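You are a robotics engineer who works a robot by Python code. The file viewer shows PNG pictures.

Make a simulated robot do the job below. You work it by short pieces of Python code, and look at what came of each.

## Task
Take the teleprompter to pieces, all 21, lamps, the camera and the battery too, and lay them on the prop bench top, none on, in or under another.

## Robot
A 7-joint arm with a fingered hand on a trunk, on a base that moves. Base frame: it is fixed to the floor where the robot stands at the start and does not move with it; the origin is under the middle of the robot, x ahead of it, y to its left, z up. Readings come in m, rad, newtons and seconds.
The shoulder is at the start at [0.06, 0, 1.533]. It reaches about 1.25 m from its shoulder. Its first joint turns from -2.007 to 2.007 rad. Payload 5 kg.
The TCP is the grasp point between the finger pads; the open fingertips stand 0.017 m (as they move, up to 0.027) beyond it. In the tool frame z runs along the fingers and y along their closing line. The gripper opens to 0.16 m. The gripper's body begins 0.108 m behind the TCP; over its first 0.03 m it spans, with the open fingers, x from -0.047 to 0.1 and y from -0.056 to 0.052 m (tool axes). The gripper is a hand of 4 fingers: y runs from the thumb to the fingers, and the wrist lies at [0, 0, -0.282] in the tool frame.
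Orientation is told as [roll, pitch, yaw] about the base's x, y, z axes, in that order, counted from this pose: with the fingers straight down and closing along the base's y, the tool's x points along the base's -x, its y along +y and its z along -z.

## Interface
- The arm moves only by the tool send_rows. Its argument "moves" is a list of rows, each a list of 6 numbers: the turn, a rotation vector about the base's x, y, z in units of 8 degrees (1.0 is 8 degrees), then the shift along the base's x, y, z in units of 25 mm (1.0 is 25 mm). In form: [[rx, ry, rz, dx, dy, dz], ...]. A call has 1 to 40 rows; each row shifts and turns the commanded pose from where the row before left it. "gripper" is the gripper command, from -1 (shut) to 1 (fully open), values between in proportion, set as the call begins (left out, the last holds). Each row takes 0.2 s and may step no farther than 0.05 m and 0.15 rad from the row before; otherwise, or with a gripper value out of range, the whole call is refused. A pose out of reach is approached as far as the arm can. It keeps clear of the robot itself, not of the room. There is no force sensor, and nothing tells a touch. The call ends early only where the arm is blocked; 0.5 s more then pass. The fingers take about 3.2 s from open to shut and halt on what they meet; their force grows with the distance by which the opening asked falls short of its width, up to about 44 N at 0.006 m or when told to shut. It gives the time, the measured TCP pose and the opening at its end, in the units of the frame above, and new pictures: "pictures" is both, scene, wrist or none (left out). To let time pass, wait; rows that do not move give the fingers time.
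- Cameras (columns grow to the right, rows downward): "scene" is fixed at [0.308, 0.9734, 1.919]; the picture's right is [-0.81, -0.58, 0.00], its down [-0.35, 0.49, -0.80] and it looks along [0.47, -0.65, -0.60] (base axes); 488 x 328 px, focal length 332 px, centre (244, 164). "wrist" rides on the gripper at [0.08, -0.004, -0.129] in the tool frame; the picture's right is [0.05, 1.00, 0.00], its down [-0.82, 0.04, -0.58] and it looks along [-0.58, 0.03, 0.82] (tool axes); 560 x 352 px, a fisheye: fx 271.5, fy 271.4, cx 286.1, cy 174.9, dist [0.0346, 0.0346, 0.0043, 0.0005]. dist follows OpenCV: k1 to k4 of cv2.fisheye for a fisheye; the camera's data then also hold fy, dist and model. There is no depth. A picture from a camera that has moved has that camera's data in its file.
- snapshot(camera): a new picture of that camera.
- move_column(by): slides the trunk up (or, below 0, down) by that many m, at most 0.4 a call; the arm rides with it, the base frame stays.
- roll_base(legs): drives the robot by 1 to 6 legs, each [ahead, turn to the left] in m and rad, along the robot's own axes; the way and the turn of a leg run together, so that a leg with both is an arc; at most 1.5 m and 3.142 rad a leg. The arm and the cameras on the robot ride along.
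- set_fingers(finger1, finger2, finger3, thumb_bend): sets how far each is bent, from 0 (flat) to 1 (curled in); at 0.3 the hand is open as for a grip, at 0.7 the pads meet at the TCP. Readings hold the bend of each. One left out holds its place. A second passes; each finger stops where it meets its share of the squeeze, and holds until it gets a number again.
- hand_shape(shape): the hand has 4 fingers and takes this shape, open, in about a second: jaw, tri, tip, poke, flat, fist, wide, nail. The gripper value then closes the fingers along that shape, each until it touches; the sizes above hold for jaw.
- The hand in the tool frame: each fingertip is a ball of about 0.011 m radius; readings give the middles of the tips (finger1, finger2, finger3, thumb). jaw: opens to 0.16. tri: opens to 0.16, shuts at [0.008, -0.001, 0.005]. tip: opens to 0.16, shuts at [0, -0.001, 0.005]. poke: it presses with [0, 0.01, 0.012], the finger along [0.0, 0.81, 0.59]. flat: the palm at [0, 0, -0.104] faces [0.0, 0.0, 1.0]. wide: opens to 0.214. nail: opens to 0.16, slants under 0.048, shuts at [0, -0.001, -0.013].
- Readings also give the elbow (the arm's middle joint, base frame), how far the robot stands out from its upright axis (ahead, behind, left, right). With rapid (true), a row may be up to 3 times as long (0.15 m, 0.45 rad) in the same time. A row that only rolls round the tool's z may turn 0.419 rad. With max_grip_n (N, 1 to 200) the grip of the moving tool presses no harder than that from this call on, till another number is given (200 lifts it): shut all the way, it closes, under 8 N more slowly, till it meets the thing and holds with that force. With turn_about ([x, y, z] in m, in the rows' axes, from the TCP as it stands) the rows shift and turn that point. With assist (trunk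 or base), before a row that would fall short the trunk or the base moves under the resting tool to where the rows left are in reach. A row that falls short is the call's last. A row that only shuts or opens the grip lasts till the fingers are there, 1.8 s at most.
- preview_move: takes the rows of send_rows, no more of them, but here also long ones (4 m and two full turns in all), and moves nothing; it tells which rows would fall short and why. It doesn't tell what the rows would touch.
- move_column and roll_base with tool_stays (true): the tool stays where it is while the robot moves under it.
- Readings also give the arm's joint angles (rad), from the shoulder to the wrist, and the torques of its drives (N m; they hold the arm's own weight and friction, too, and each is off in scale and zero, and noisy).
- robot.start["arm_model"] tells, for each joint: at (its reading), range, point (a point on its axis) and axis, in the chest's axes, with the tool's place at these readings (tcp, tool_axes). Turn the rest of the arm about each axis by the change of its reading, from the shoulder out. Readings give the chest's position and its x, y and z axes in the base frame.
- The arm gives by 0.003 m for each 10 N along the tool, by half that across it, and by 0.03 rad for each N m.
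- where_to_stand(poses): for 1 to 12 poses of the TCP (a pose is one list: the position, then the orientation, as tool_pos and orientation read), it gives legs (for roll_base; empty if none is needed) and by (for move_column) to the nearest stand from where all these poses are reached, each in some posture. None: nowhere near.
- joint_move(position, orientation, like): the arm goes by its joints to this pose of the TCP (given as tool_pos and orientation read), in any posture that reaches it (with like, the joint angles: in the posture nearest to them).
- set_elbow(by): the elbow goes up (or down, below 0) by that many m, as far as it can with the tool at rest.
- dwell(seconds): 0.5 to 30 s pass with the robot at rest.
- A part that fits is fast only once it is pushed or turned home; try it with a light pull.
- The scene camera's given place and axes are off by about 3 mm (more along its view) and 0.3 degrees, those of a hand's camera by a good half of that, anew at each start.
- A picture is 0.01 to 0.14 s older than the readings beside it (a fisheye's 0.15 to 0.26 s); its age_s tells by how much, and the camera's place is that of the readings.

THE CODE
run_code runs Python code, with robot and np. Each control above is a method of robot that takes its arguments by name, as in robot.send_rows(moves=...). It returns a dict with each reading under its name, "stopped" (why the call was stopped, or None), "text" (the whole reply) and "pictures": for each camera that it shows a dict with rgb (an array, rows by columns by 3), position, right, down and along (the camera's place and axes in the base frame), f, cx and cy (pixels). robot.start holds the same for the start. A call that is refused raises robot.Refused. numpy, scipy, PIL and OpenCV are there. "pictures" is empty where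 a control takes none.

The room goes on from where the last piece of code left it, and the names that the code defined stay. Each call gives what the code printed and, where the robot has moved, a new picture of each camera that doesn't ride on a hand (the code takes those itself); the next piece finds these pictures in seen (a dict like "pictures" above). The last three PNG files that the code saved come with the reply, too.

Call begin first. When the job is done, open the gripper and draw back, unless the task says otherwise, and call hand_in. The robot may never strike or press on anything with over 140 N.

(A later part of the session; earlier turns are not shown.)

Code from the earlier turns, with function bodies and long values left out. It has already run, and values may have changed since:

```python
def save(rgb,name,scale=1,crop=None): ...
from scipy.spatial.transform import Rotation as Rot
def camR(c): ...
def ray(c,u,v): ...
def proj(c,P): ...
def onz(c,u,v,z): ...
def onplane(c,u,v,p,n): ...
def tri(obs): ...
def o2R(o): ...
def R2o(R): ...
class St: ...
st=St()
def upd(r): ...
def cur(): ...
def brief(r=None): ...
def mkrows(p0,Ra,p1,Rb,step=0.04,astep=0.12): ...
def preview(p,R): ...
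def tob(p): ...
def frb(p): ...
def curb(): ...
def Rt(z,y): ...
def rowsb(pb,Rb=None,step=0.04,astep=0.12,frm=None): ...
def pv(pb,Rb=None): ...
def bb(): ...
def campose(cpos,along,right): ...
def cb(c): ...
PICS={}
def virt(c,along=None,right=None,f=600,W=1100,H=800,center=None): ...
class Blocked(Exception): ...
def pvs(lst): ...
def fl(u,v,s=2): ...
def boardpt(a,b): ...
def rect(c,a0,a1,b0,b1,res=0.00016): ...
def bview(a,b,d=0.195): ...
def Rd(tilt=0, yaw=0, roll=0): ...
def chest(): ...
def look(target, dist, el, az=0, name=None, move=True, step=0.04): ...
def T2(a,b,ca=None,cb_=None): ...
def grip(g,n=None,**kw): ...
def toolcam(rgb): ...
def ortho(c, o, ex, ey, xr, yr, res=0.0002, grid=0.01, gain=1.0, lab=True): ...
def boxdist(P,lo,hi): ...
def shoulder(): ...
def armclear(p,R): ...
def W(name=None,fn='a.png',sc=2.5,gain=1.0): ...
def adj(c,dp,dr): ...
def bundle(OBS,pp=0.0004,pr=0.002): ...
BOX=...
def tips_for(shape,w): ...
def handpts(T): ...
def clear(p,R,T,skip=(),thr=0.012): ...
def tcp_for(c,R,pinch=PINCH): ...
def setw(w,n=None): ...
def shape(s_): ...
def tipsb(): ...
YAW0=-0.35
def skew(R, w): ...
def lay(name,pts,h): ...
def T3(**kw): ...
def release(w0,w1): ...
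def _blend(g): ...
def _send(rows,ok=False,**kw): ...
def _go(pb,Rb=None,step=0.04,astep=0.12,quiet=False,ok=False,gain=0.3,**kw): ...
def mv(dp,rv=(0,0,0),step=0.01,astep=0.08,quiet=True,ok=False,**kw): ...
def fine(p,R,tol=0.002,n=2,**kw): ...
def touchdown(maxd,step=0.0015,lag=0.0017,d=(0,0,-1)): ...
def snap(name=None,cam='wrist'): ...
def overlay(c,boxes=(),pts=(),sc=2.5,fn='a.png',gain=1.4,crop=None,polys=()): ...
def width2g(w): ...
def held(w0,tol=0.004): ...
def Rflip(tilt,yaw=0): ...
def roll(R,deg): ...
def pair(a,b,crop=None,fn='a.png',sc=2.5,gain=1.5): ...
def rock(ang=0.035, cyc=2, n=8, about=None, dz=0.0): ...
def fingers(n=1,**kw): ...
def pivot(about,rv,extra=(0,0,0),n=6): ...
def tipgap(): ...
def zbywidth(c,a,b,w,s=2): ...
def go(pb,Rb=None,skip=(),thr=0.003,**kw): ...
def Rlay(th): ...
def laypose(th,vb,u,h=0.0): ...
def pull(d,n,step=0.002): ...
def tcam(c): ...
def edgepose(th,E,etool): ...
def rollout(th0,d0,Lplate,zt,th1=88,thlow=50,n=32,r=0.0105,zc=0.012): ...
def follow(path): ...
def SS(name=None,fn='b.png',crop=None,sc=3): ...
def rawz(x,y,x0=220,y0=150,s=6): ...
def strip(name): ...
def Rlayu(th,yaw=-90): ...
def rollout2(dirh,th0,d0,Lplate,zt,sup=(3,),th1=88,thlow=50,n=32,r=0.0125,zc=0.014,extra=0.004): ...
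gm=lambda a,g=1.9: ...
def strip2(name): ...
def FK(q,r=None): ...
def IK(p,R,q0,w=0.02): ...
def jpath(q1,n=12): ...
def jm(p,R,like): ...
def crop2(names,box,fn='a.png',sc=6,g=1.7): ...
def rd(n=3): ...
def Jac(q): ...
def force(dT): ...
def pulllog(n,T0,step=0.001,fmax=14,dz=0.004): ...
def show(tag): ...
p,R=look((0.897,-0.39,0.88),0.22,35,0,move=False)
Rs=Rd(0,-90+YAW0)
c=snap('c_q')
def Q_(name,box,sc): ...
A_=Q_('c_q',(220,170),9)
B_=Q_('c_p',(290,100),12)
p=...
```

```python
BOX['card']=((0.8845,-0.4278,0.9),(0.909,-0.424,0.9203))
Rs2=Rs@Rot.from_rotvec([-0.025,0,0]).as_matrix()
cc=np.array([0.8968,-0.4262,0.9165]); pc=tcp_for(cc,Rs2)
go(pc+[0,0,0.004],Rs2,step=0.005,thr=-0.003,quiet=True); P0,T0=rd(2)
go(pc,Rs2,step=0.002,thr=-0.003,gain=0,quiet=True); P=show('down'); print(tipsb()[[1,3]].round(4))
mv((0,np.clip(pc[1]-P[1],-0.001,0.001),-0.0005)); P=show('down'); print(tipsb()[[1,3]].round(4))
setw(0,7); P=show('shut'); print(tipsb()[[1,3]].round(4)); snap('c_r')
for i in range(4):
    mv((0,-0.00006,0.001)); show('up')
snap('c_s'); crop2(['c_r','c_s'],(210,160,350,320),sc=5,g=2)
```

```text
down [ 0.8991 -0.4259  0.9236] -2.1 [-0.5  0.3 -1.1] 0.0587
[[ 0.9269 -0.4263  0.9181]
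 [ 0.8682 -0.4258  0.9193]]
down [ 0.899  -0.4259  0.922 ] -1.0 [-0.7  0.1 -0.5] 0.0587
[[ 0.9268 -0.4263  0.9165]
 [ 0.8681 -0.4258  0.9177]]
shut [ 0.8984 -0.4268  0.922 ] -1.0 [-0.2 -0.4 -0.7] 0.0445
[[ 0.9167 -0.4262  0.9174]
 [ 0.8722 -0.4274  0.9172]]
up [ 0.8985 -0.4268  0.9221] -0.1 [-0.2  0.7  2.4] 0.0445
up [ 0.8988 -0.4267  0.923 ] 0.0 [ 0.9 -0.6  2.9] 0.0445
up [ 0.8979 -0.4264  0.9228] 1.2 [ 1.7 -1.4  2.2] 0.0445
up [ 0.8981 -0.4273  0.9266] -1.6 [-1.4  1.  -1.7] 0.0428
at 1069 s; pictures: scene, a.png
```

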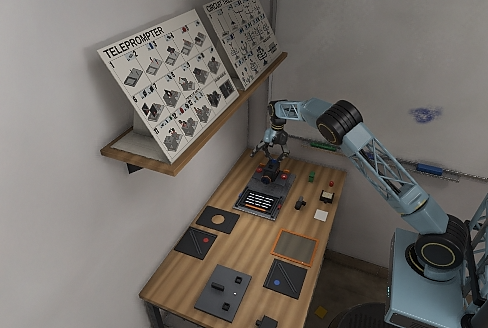

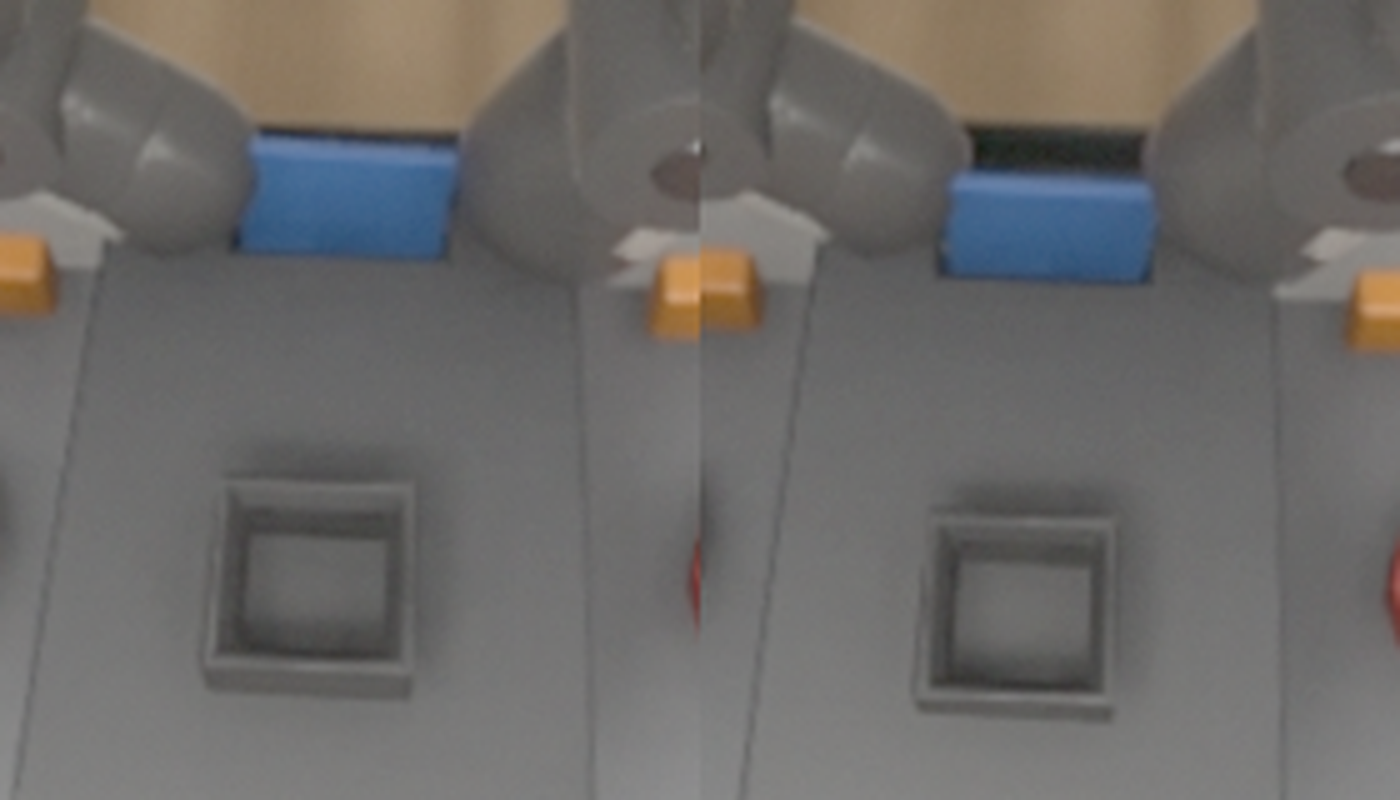

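```python
setw(0.036); mv((0,0,0.016),step=0.005)
c=snap('c_t')
overlay(c,[((0.8675,-0.4395,0.843),(0.9255,-0.355,0.903)),((0.8845,-0.4257,0.903),(0.909,-0.4232,0.919)),((0.888,-0.388,0.903),(0.906,-0.368,0.914))],gain=2.0,crop=(450,380,950,860),sc=5)
```

```text
at 1073 s; pictures: scene, a.png
```

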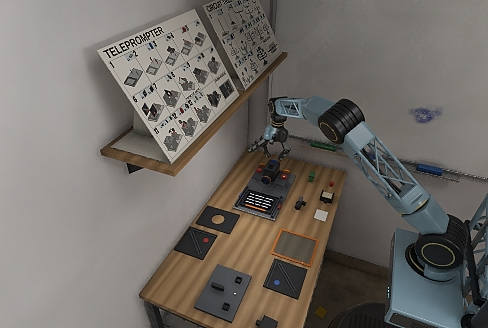

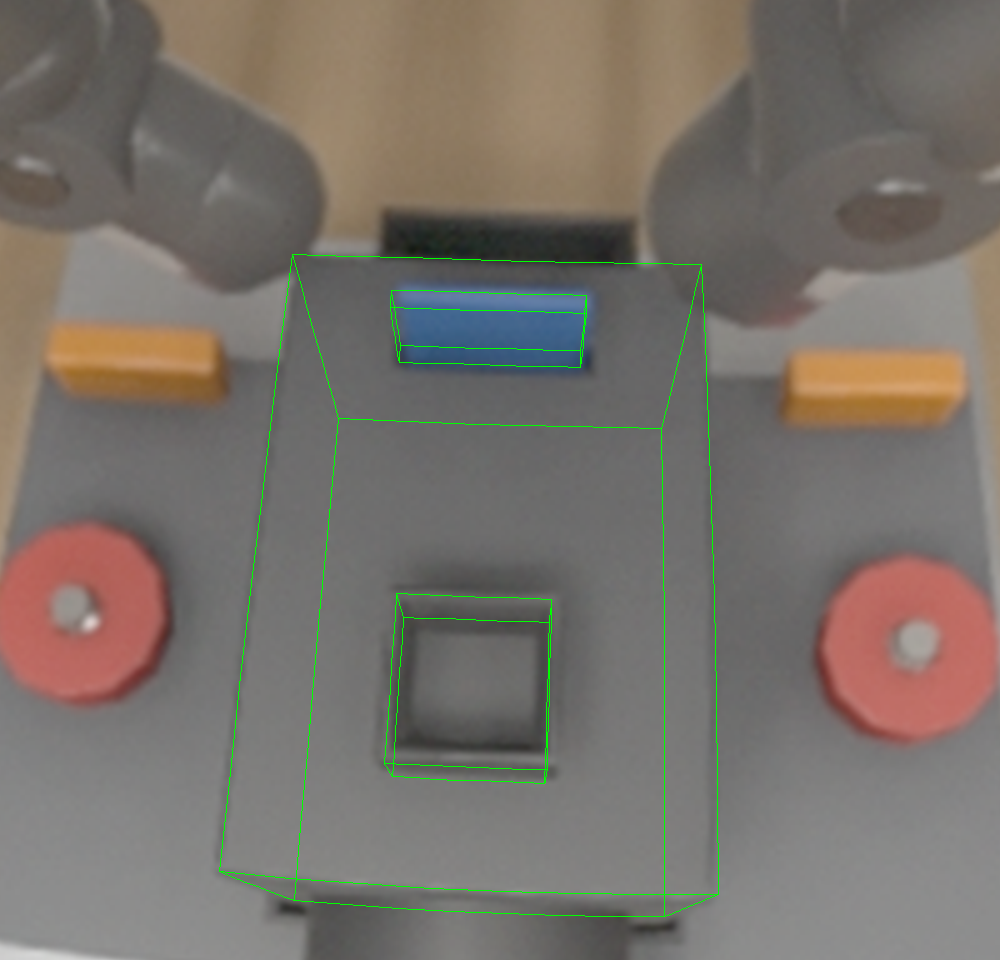

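```python
BOX['cam']=((0.8675,-0.4395,0.843),(0.9255,-0.355,0.903)); BOX['shoe']=((0.888,-0.388,0.9),(0.906,-0.368,0.914)); BOX['lens']=((0.8735,-0.355,0.85),(0.9195,-0.305,0.896)); BOX['card']=((0.8845,-0.4257,0.9),(0.909,-0.4232,0.919))
setw(0.026)
pp=tcp_for((0.897,-0.403,0.9165),Rs)
go(pp+[0,0,0.02],Rs,quiet=True); go(pp+[0,0,0.002],Rs,step=0.005,thr=-0.002,quiet=True); P0,T0=rd(2)
for i in range(8):
    mv((0,0,-0.0015)); P,T=rd(1); F=force(T-T0); print(P.round(4),round((st.cmd[0][2]-P[2])*1000,1),F)
    if F[2]<-13: break
mv((0,0,0.03),step=0.005); setw(0.033)
cc=np.array([0.896,-0.4245,0.9155]); pc=tcp_for(cc,Rs2)
fine(pc+[0,0,0.008],Rs2,step=0.005,thr=-0.003); P0,T0=rd(2)
go(pc,Rs2,step=0.002,thr=-0.003,gain=0,quiet=True); P=show('down'); print(tipsb()[[1,3]].round(4))
mv((0,np.clip(pc[1]-P[1],-0.001,0.001),-0.001)); P=show('down'); print(tipsb()[[1,3]].round(4))
setw(0,7); P=show('shut'); print(tipsb()[[1,3]].round(4)); snap('c_u')
crop2(['c_u'],(230,160,340,240),sc=10,g=2)
```

```text
[ 0.8981 -0.4049  0.9212] 0.8 [ 0.1 -0.1 -0.4]
[ 0.8979 -0.4038  0.9203] 0.2 [ 2.2  0.  -3.8]
[ 0.8975 -0.4038  0.9202] -1.2 [ 1.6 -1.  -5.4]
[ 0.8981 -0.4044  0.9217] -4.2 [  3.4  -1.4 -10.7]
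[ 0.8981 -0.4044  0.9216] -5.6 [  3.3  -2.2 -11.8]
[ 0.8978 -0.4045  0.9213] -6.8 [  4.   -2.4 -15.3]
t 1085.7 P [ 0.8985 -0.4255  0.9284] z [ 0.025  0.002 -1.   ] y [ 1.    -0.002  0.025] w 0.0334 stop None q [ 0.2   0.89 -0.63  1.29  0.55  1.12 -0.87] elb [ 0.59 -0.11  1.37]
down [ 0.8976 -0.4259  0.9208] -0.3 [-0.9  0.   0.4] 0.056
[[ 0.9245 -0.4264  0.9144]
 [ 0.8685 -0.4262  0.9162]]
down [ 0.8969 -0.426   0.9201] -0.6 [-1.2  1.6 -2.6] 0.056
[[ 0.9239 -0.4266  0.9137]
 [ 0.8678 -0.4263  0.9155]]
shut [ 0.8981 -0.4243  0.9207] -1.2 [-1.7 -0.4 -4.8] 0.0435
[[ 0.9156 -0.4245  0.9157]
 [ 0.872  -0.424   0.9162]]
at 1092 s; pictures: scene, a.png
```

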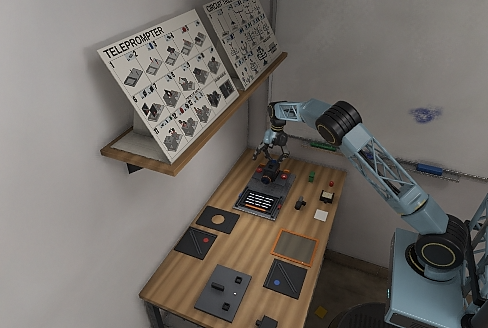

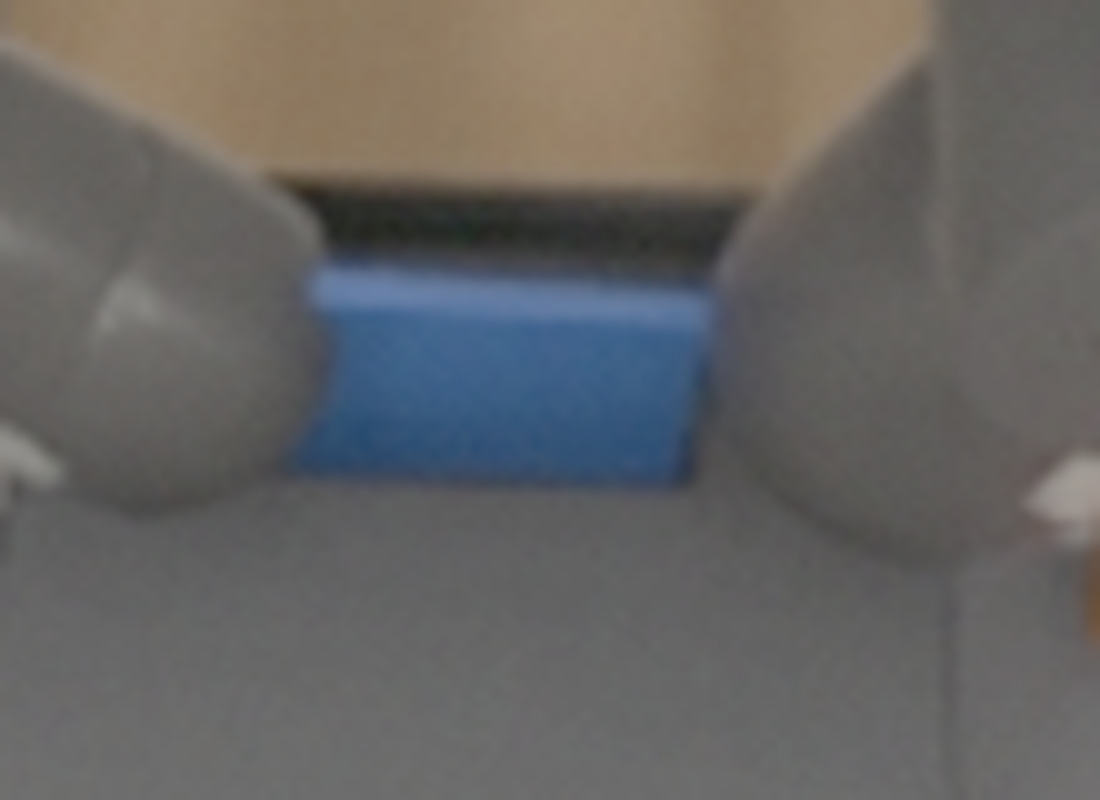

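```python
setw(0,22); P=show('firm'); print(tipsb()[[1,3]].round(4)); snap('c_v')
mv((np.clip(P[0]-st.cmd[0][0],-0.002,0.002)*0.5,0,0.001))
pulllog(10,T0,fmax=17,dz=0.003)
snap('c_w'); crop2(['c_v','c_w'],(210,160,350,320),sc=5,g=2)
```

```text
firm [ 0.8981 -0.4243  0.9205] -1.0 [-0.9 -0.6 -4.2] 0.0423
[[ 0.9144 -0.4249  0.9151]
 [ 0.872  -0.424   0.9161]]
[ 0.8983 -0.4242  0.9206] 0.9 [-0.4 -1.   3. ] 0.0423
[ 0.8984 -0.4241  0.9207] 1.8 [-0.5 -0.2  6.1] 0.0423
[ 0.8987 -0.4242  0.921 ] 2.5 [ 1.2 -0.7  8.3] 0.0423
[ 0.8987 -0.4242  0.921 ] 3.5 [ 0.1 -0.4  8.7] 0.0423
[ 0.8987 -0.4242  0.9211] 4.4 [-0.4 -1.1 11. ] 0.0433
[ 0.899  -0.4246  0.9262] 0.3 [-3.6  0.3 -0.3] 0.0381
at 1099 s; pictures: scene, a.png
```

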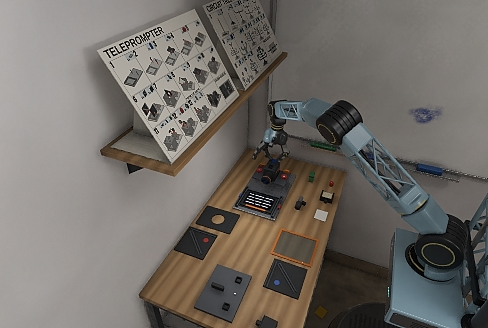

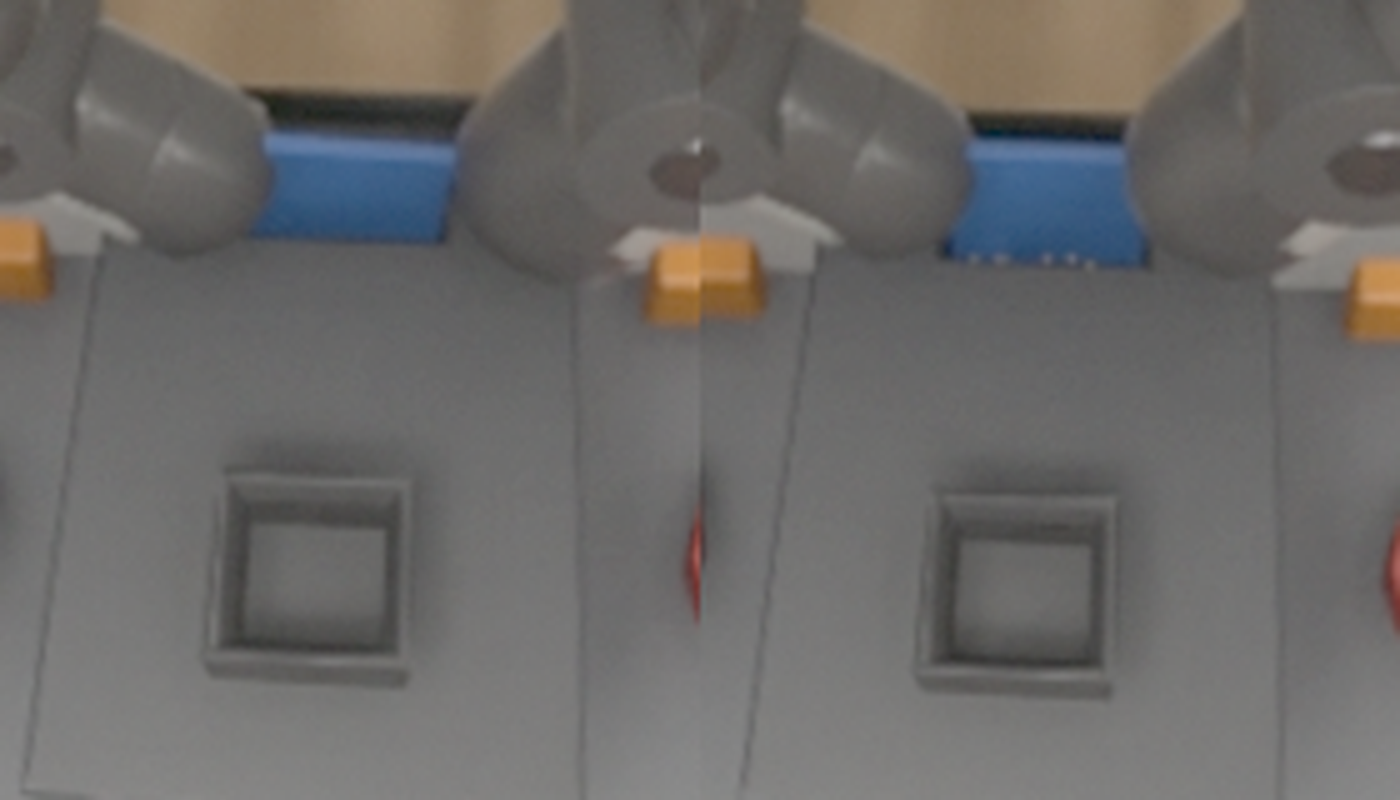

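```python
grip(-1,6); grip(-1,6); show('soft'); print(st.r['fingertips'],tipsb()[[1,3]].round(4)); snap('c_x')
mv((0,0,0.004),step=0.002); show('up'); snap('c_y'); crop2(['c_x','c_y'],(230,160,330,240),sc=7,g=2)
```

```text
soft [ 0.8987 -0.4246  0.926 ] 0.5 [-1.1  0.2  0.4] 0.0418
[[0.0299, 0.0936, 0.0048], [0.0, 0.0169, 0.007], [-0.0292, 0.0939, 0.0036], [-0.0004, -0.0249, 0.0039]] [[ 0.9157 -0.4246  0.9194]
 [ 0.8739 -0.425   0.9215]]
up [ 0.8971 -0.4232  0.9307] -0.2 [ 2.8 -2.3 -3.1] 0.0418
at 1103 s; pictures: scene, a.png
```

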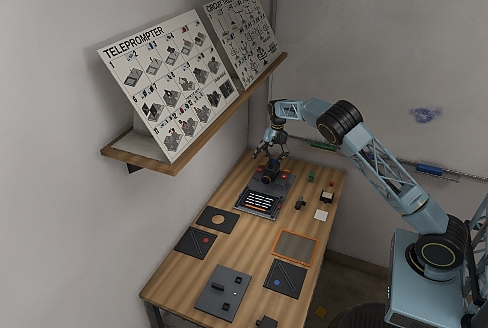

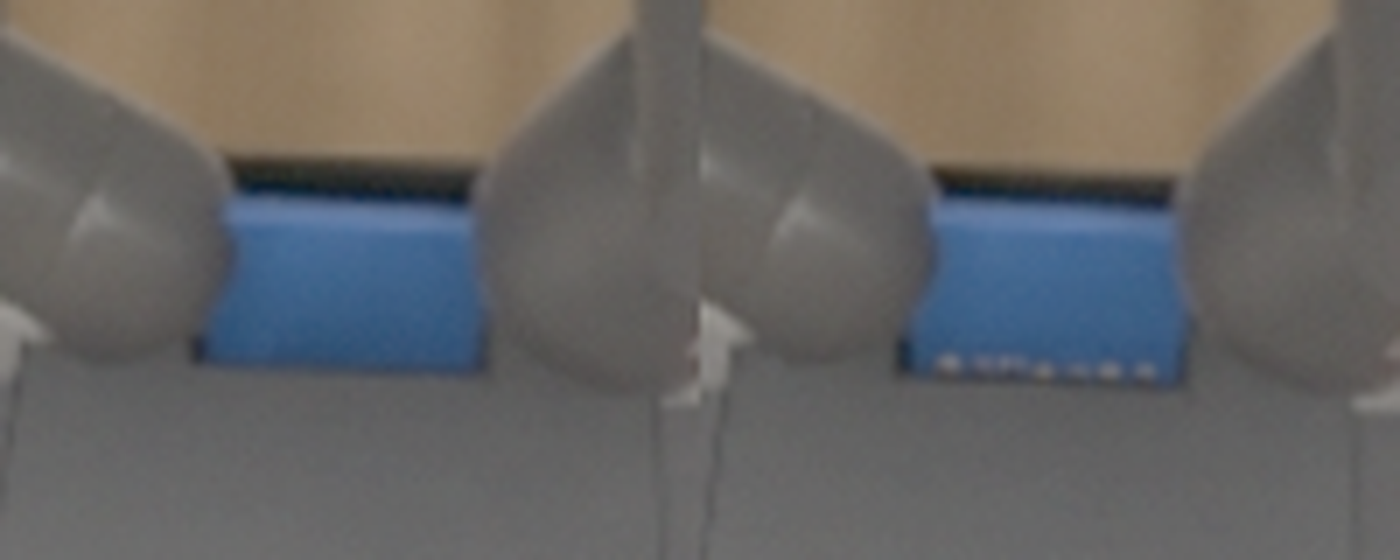

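```python
tc=tcam(PICS['c_y']); q=Q_('c_y',(230,160),7)(355,224); print('top',onplane(tc,q[1],q[2],(0.0012,0,0),(1,0,0)).round(4))
p0,R0_=st.cmd; Tt=np.array(st.r['fingertips']); ax=R0_@(Tt[1]-Tt[3]); ax/=np.linalg.norm(ax); ax=np.array([1,-0.006,0.0]); about=p0+R0_@np.array([0,-0.004,0.0052])
rv=-np.radians(58)*ax; Qr=Rot.from_rotvec(rv).as_matrix(); pe,Re=about+Qr@(p0-about),Qr@R0_
print(Re[:,2],clear(pe,Re,Tt,thr=0.015),pvs([(pe,Re)]))
pivot(about,rv*0.25,n=5); show('piv'); snap('c_z0')
pivot(about,rv*0.25,n=5); show('piv'); snap('c_z1')
crop2(['c_y','c_z0','c_z1'],(230,160,330,240),sc=5,g=2)
```

```text
top [ 0.0012 -0.0036  0.0024]
[ 0.0199 -0.8479 -0.5297] [('card', 'f2.0', -3.1), ('cam', 'f2.0', 10.6)] 3 every row is in reach
piv [ 0.8972 -0.4218  0.9291] 1.3 [ 0.5 -4.1 -3.3] 0.0418
piv [ 0.897  -0.4216  0.9295] 0.4 [-2.6 -5.3 -2.8] 0.0412
at 1107 s; pictures: scene, a.png
```

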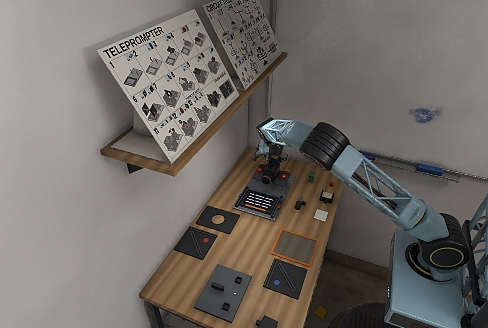

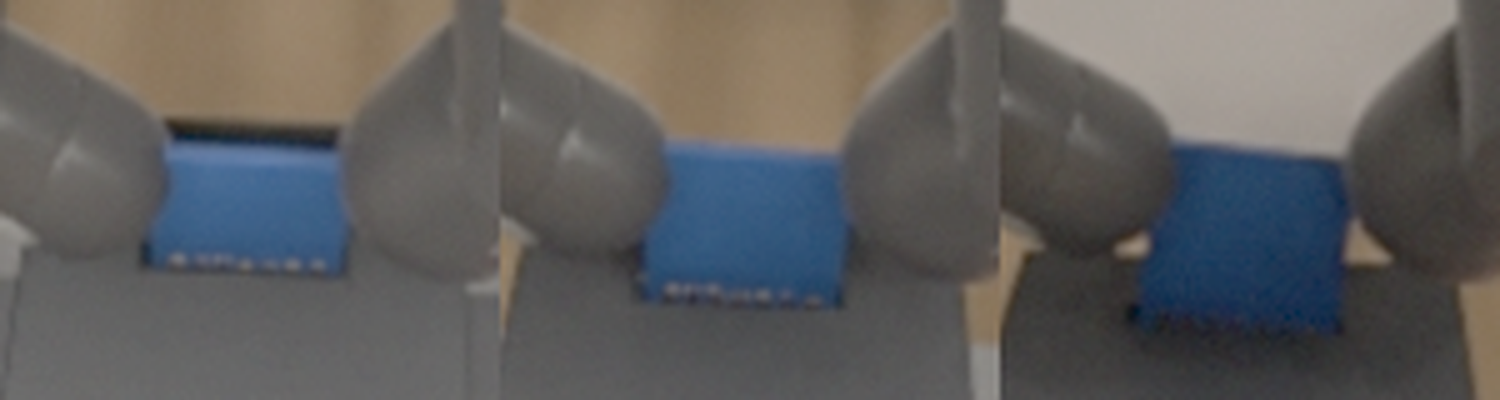

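```python
pivot(about,rv*0.25,n=5); show('piv'); snap('c_z2')
pivot(about,rv*0.25,n=5); show('piv'); snap('c_z3'); print(tipsb()[[1,3]].round(4))
crop2(['c_z1','c_z2','c_z3'],(230,160,330,260),sc=5,g=2)
```

```text
piv [ 0.8977 -0.4205  0.9282] 0.9 [-6.9 -3.3  2. ] 0.0412
piv [ 0.8972 -0.4196  0.9275] 0.5 [-12.5   1.3   9.4] 0.0395
[[ 0.9119 -0.4241  0.9241]
 [ 0.8724 -0.4232  0.926 ]]
at 1112 s; pictures: scene, a.png
```

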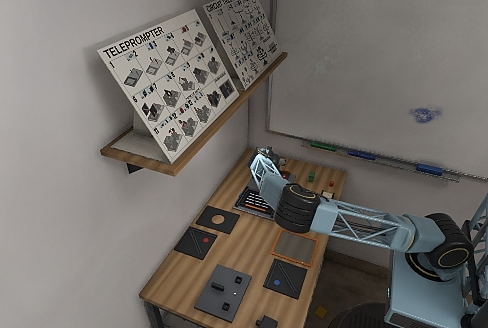

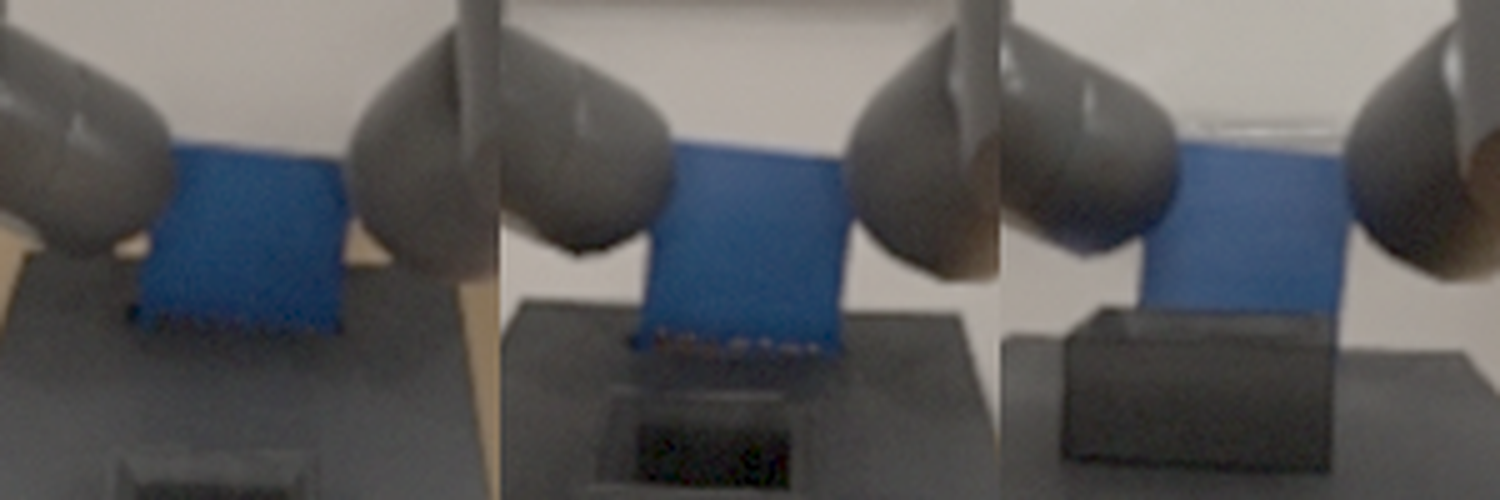

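```python
mv((0.001,-0.0005,0.003),step=0.0015); show('up'); snap('c_z4')
for i in range(3):
    upd(robot.dwell(seconds=1.5)); grip(-1); print(tipgap(),st.r['gripper_width'],st.r['fingertips'][1],st.r['fingertips'][3])
snap('c_z5'); crop2(['c_z3','c_z4','c_z5'],(245,170,315,240),sc=7,g=2)
```

```text
up [ 0.8988 -0.4188  0.9296] 1.4 [-13.5   2.6  10.2] 0.0395
0.0395 0.0188 [0.0005, 0.0145, 0.0058] [-0.0006, -0.025, 0.0033]
0.0395 0.0188 [0.0005, 0.0145, 0.0058] [-0.0006, -0.025, 0.0033]
0.0395 0.0188 [0.0005, 0.0145, 0.0058] [-0.0006, -0.025, 0.0033]
at 1119 s; pictures: scene, a.png
```

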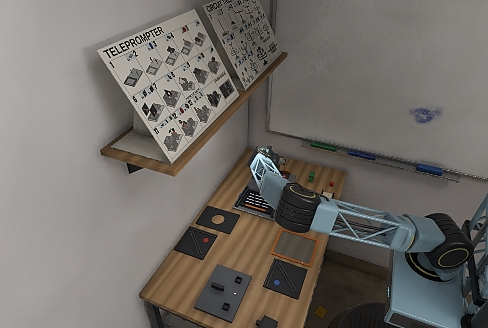

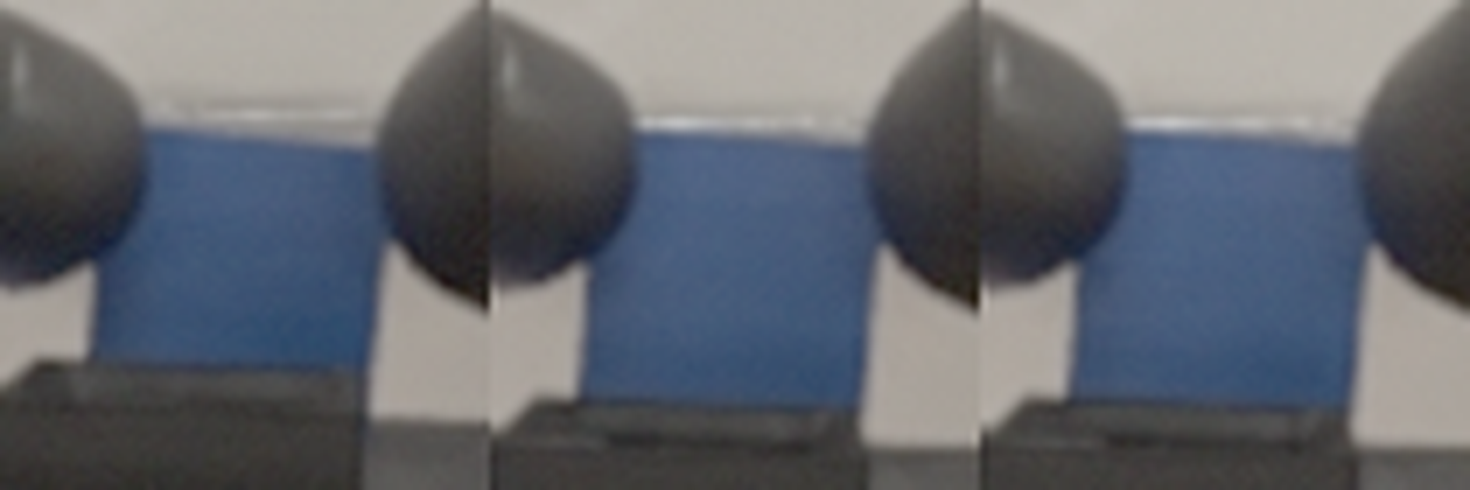

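```python
mv((0,0,0.008),step=0.002); print(tipgap()); snap('c_z6')
mv((0,0,0.012),step=0.003); print(tipgap()); snap('c_z7'); crop2(['c_z5','c_z6','c_z7'],(245,170,315,260),sc=7,g=2); bb()
```

```text
0.0395
0.0395
t 1122.4 P [ 0.898  -0.4201  0.9516] z [ 0.02  -0.845 -0.534] y [1.    0.017 0.011] w 0.0195 stop None q [-0.48  1.22 -1.24  1.64  0.22  0.51 -0.33] elb [0.63 0.18 1.24]
at 1122 s; pictures: scene, a.png
```

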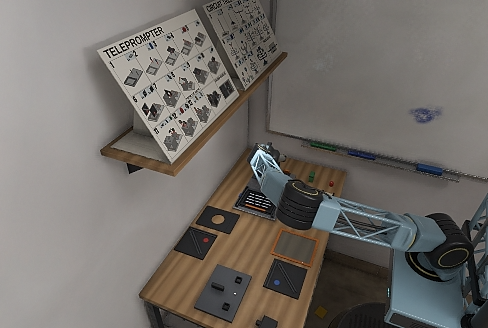

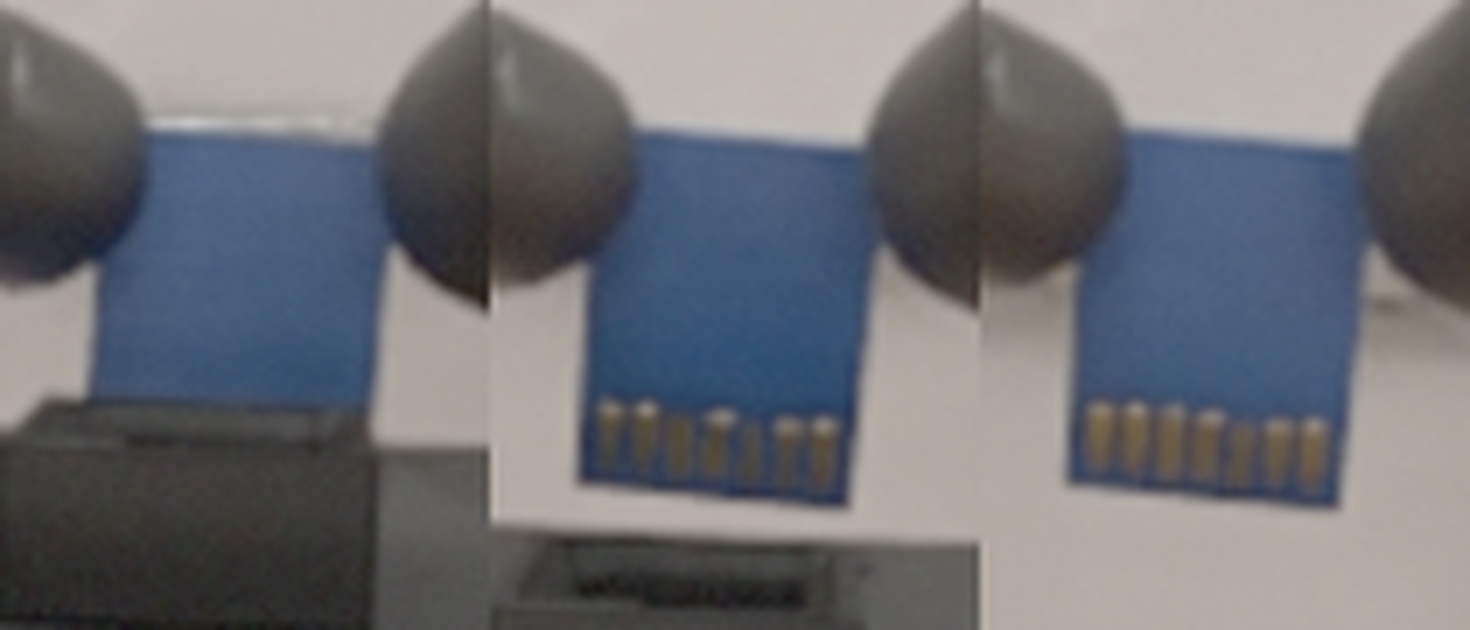

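```python
del BOX['card']
Rl=Rd(0,-90)
lst=[((0.86,-0.36,0.955),Rd(40,-90)),((0.76,-0.26,0.93),Rd(10,-90)),((0.655,-0.195,0.88),Rl),((0.655,-0.195,0.825),Rl)]
print(pvs(lst),clear(np.array((0.655,-0.195,0.80)),Rl,st.r['fingertips'],thr=0.02))
for p_,R_ in lst: go(p_,R_,step=0.01,astep=0.06,quiet=True); print(tipgap())
W('c_1','a.png',2,1.5); bb()
```

```text
5 every row is in reach [('table', 'f2.0', 0.7)]
0.0395
0.0395
0.0395
0.0395
t 1134.6 P [ 0.6542 -0.195   0.8256] z [ 0.003  0.003 -1.   ] y [ 1.    -0.003  0.003] w 0.0195 stop None q [-0.14  0.56 -0.62  2.25  0.67  0.53 -1.  ] elb [0.49 0.01 1.49]
at 1135 s; pictures: scene, a.png
```

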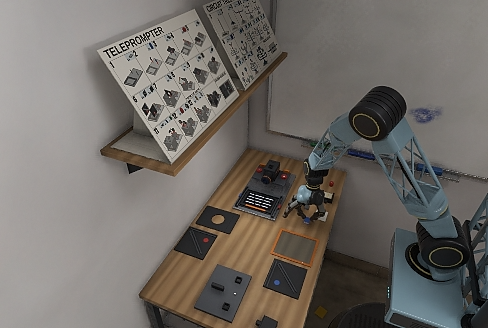

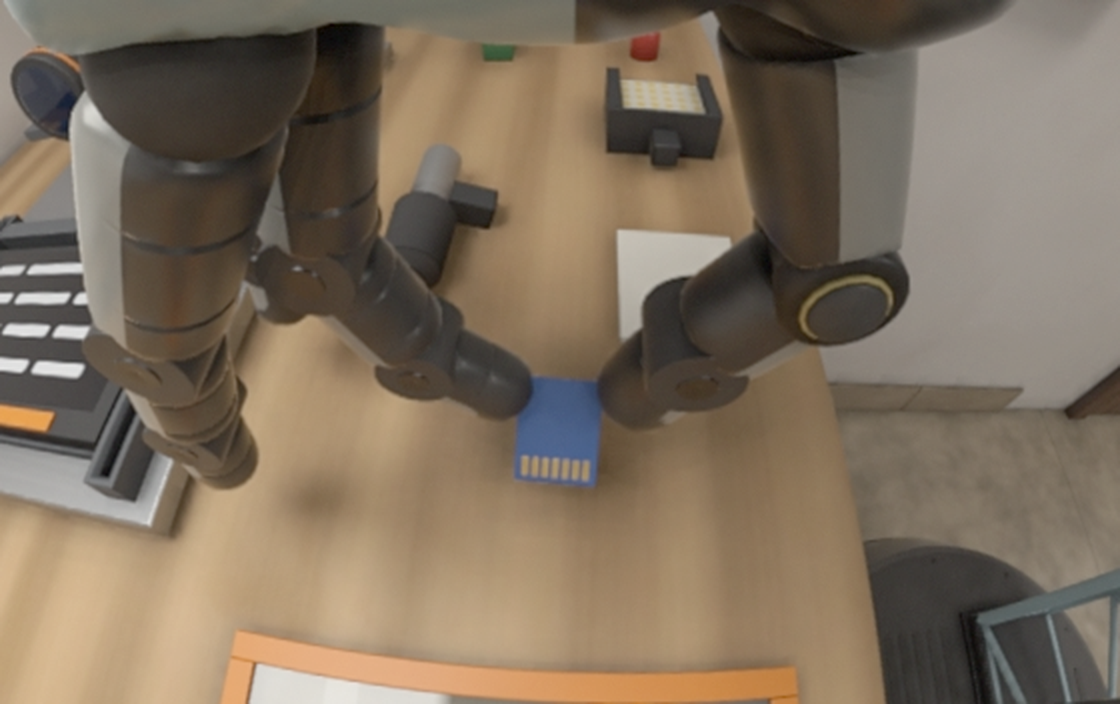

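```python
mv((0,0,-0.018),step=0.004); mv((0,-0.001,-0.0065),step=0.0015); print(curb()[0],tipgap()); snap('c_2')
release(0.019,0.036); snap('c_3')
mv((0,0,0.06),step=0.012); c=W('c_4','b.png',2,1.5); crop2(['c_2','c_3'],(230,160,330,270),sc=6,g=1.6)
```

```text
[ 0.6533 -0.1963  0.8012] 0.0395
at 1142 s; pictures: scene, b.png, a.png
```

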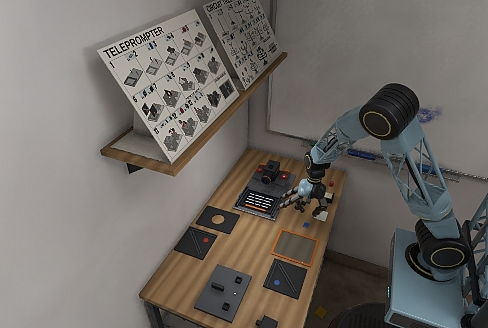

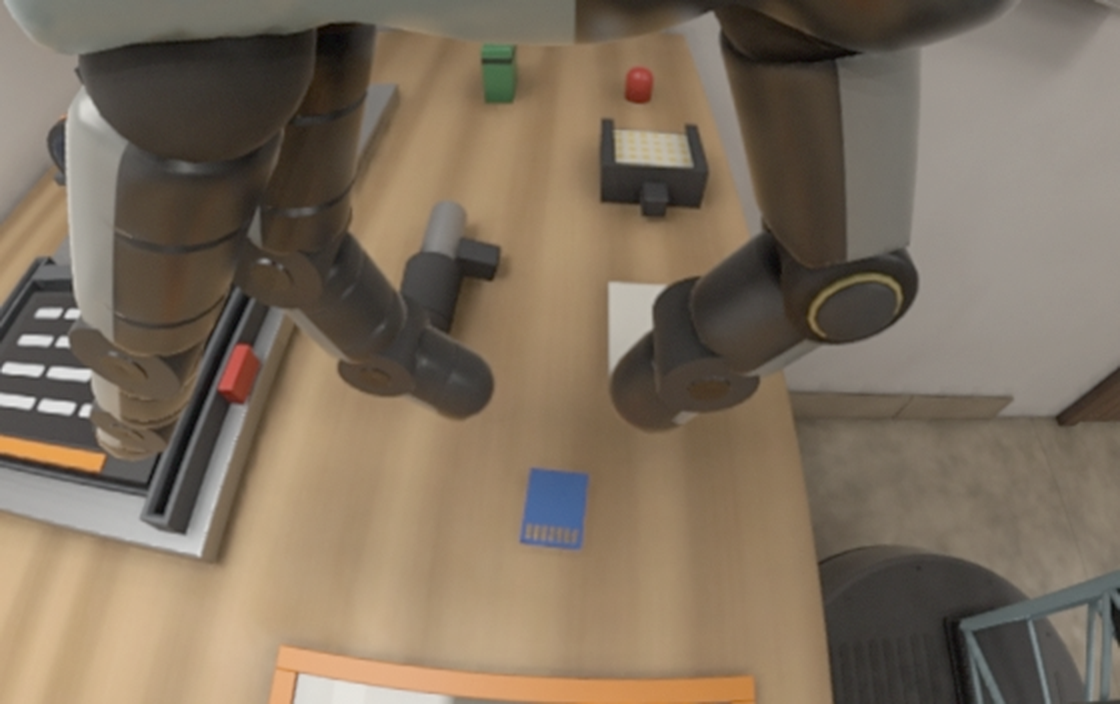

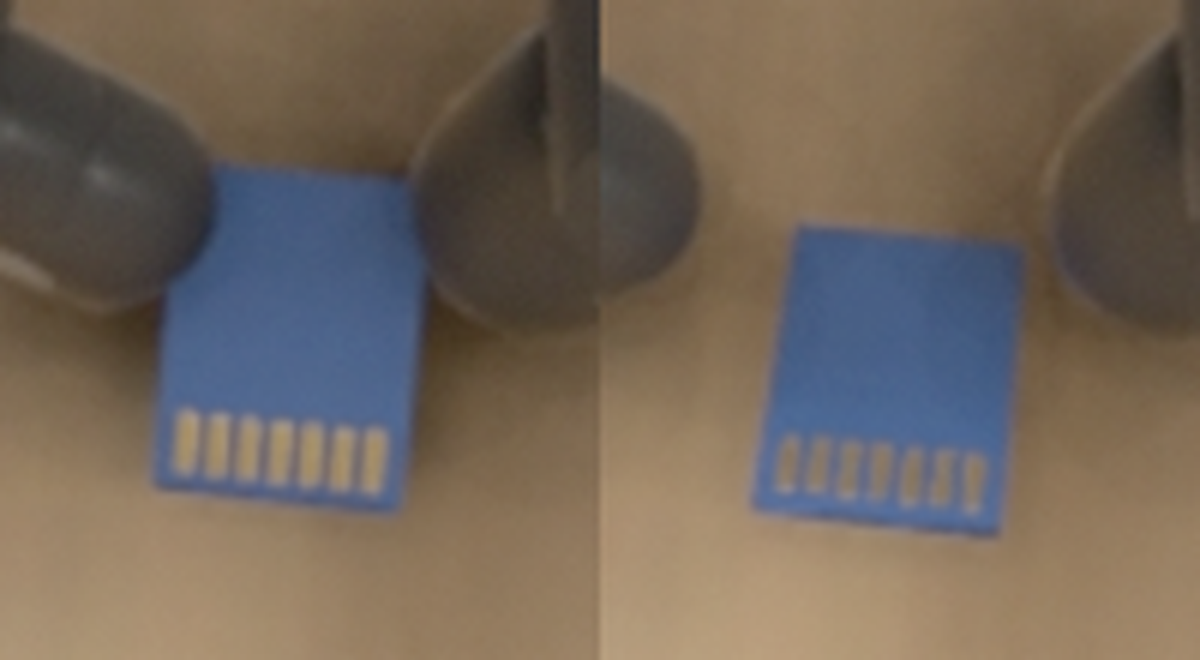

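```python
c=PICS['c_4']; pts=[onz(c,*fl(*q),0.7845) for q in [(531,468),(589,474),(581,549),(520,544)]]; lay('card_',pts,0.003)
go((0.70,-0.25,0.97),Rl,quiet=True); shape('jaw'); setw(0.074)
Rk=skew(Rd(0,-90+YAW0),0.058); ck=np.array([0.896,-0.3945,0.884]); pk=tcp_for(ck,Rk)
print(clear(pk,Rk,st.r['fingertips'],thr=0.015))
go(pk+[0,0,0.07],Rk,quiet=True); fine(pk+[0,0,0.035],Rk); c=snap('k_a'); overlay(c,['cam'],pts=tipsb(),gain=1.7,sc=2,fn='b.png')
fine(pk,Rk,step=0.008); P0,T0=rd(2)
setw(0,25); show('shut'); print(st.r['gripper_width'],tipsb().round(4)); snap('k_b')
pulllog(10,T0,step=0.0015,fmax=22,dz=0.007)
snap('k_c'); crop2(['k_b','k_c'],(150,100,420,352),sc=2.6,g=1.8)
```

```text
card_ [[0.637, -0.201, 0.782], [0.663, -0.168, 0.786]]
[('cam', 'f2.0', 6.6), ('nutN', 'th.0', 14.4)]
t 1150.3 P [ 0.8973 -0.3954  0.9241] z [ 0.033 -0.001 -0.999] y [ 0.999 -0.003  0.033] w 0.0747 stop None q [ 0.11  0.88 -0.7   1.36  0.61  1.09 -0.89] elb [ 0.59 -0.08  1.37]
t 1152.2 P [ 0.8958 -0.3947  0.8878] z [ 0.029 -0.002 -1.   ] y [ 1.    -0.011  0.029] w 0.0747 stop None q [ 0.12  0.91 -0.67  1.38  0.62  1.04 -0.89] elb [ 0.61 -0.08  1.36]
shut [ 0.8977 -0.3946  0.8889] -0.2 [-1.  -1.3  1.1] 0.0743
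0.0528 [[ 0.9354 -0.3645  0.8835]
 [ 0.9342 -0.3941  0.884 ]
 [ 0.9345 -0.4255  0.8843]
 [ 0.8599 -0.3949  0.8836]]
[ 0.8978 -0.3947  0.889 ] 1.2 [-0.9 -0.2  4.4] 0.0743
[ 0.8979 -0.3947  0.8892] 2.5 [-0.6 -1.   9.8] 0.0754
[ 0.898  -0.3946  0.8894] 3.8 [ 1.3  0.4 13.6] 0.0754
[ 0.8969 -0.3949  0.8895] 5.2 [-0.6  1.4 20.2] 0.0754
[ 0.8974 -0.3937  0.8969] -0.7 [ 0.5 -2.4  4. ] 0.0754
at 1160 s; pictures: scene, b.png, a.png
```

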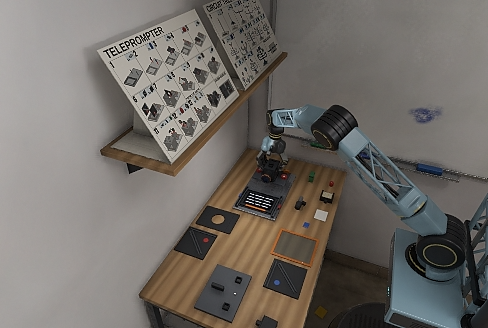

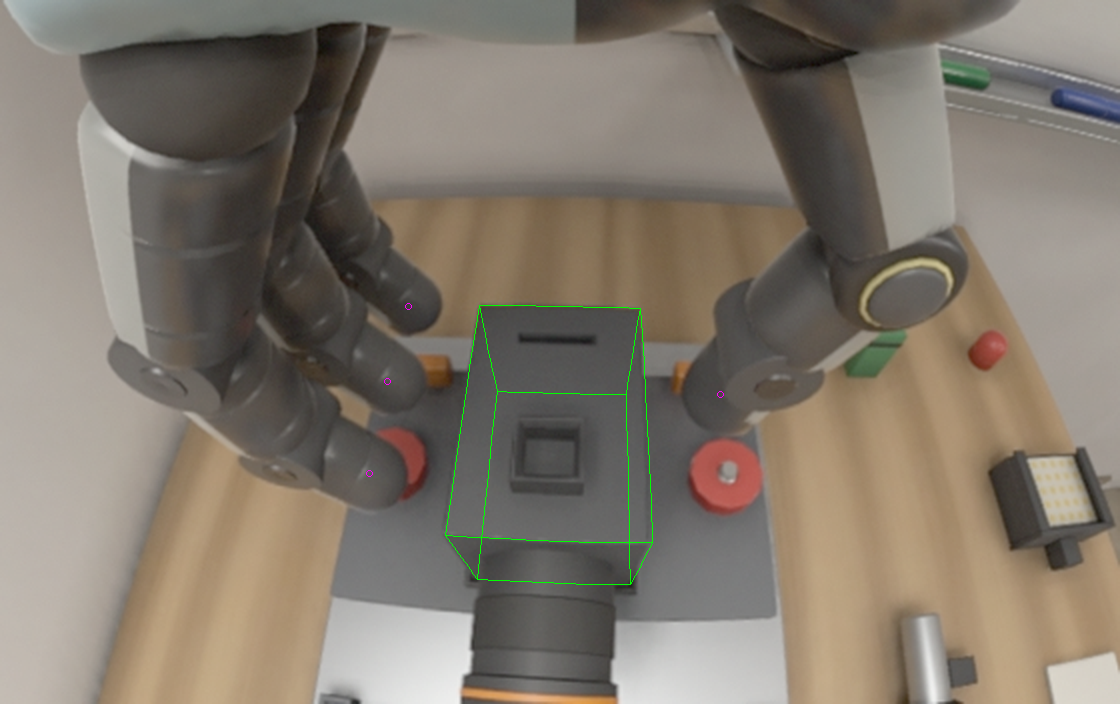

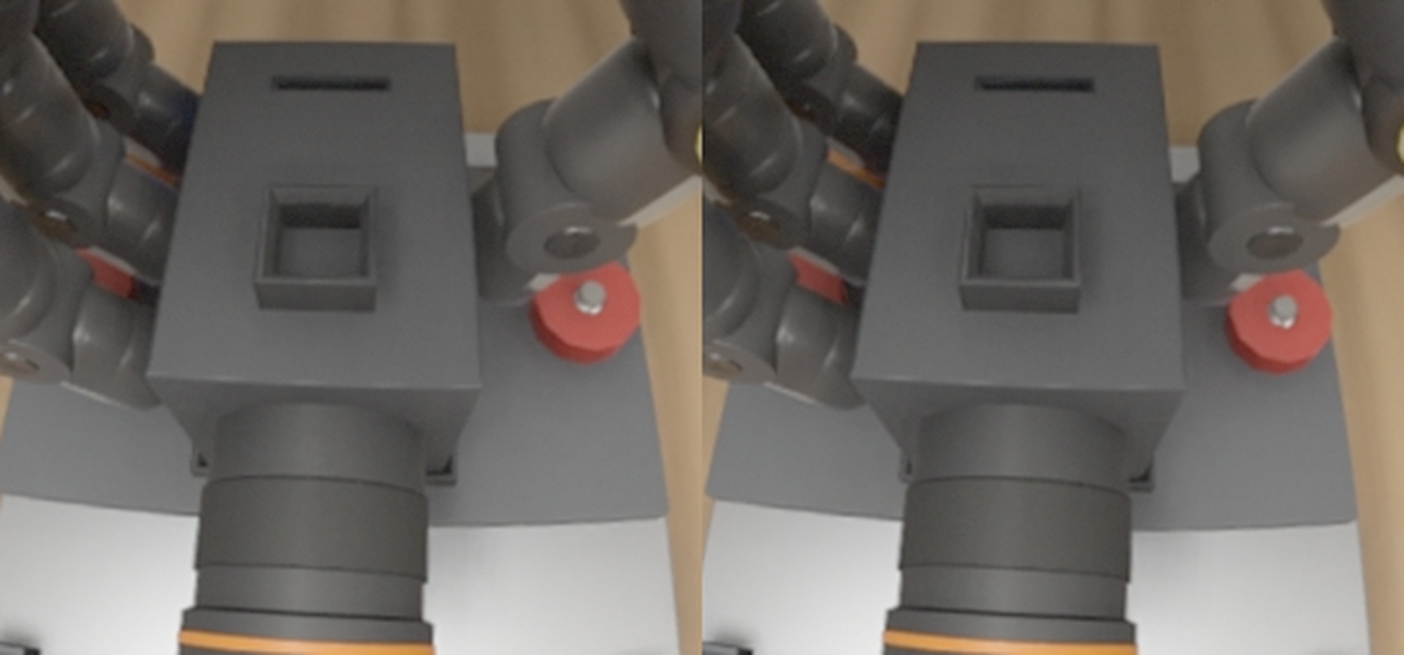

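```python
w0=st.r['gripper_width']
for k in ('cam','lens','shoe','pocket'): del BOX[k]
mv((0,0,0.05),step=0.01); held(w0)
Rl=skew(Rd(0,0),0.058); dest=np.array((0.667,0.247,0.831))
print(clear(dest,Rl,st.r['fingertips'],thr=0.02),pvs([((0.80,-0.15,0.95),Rk),((0.70,0.1,0.95),Rl),(dest+[0,0,0.08],Rl),(dest,Rl)]))
go((0.80,-0.15,0.95),step=0.02,quiet=True); go((0.70,0.1,0.95),Rl,step=0.02,astep=0.08,quiet=True); held(w0)
go(dest+[0,0,0.08],Rl,step=0.02,quiet=True); fine(dest+[0,0,0.035],Rl,step=0.012)
W('k_d','a.png',2,1.5)
```

```text
[('lampN_', 'f1.0', 14.0)] 9 every row is in reach
t 1172.1 P [0.6666 0.2458 0.8652] z [-0.002  0.026 -1.   ] y [0.001 1.    0.026] w 0.0524 stop None q [-0.59  0.44 -0.13  2.15  0.16  0.55 -1.23] elb [0.41 0.13 1.52]
at 1173 s; pictures: scene, a.png
```

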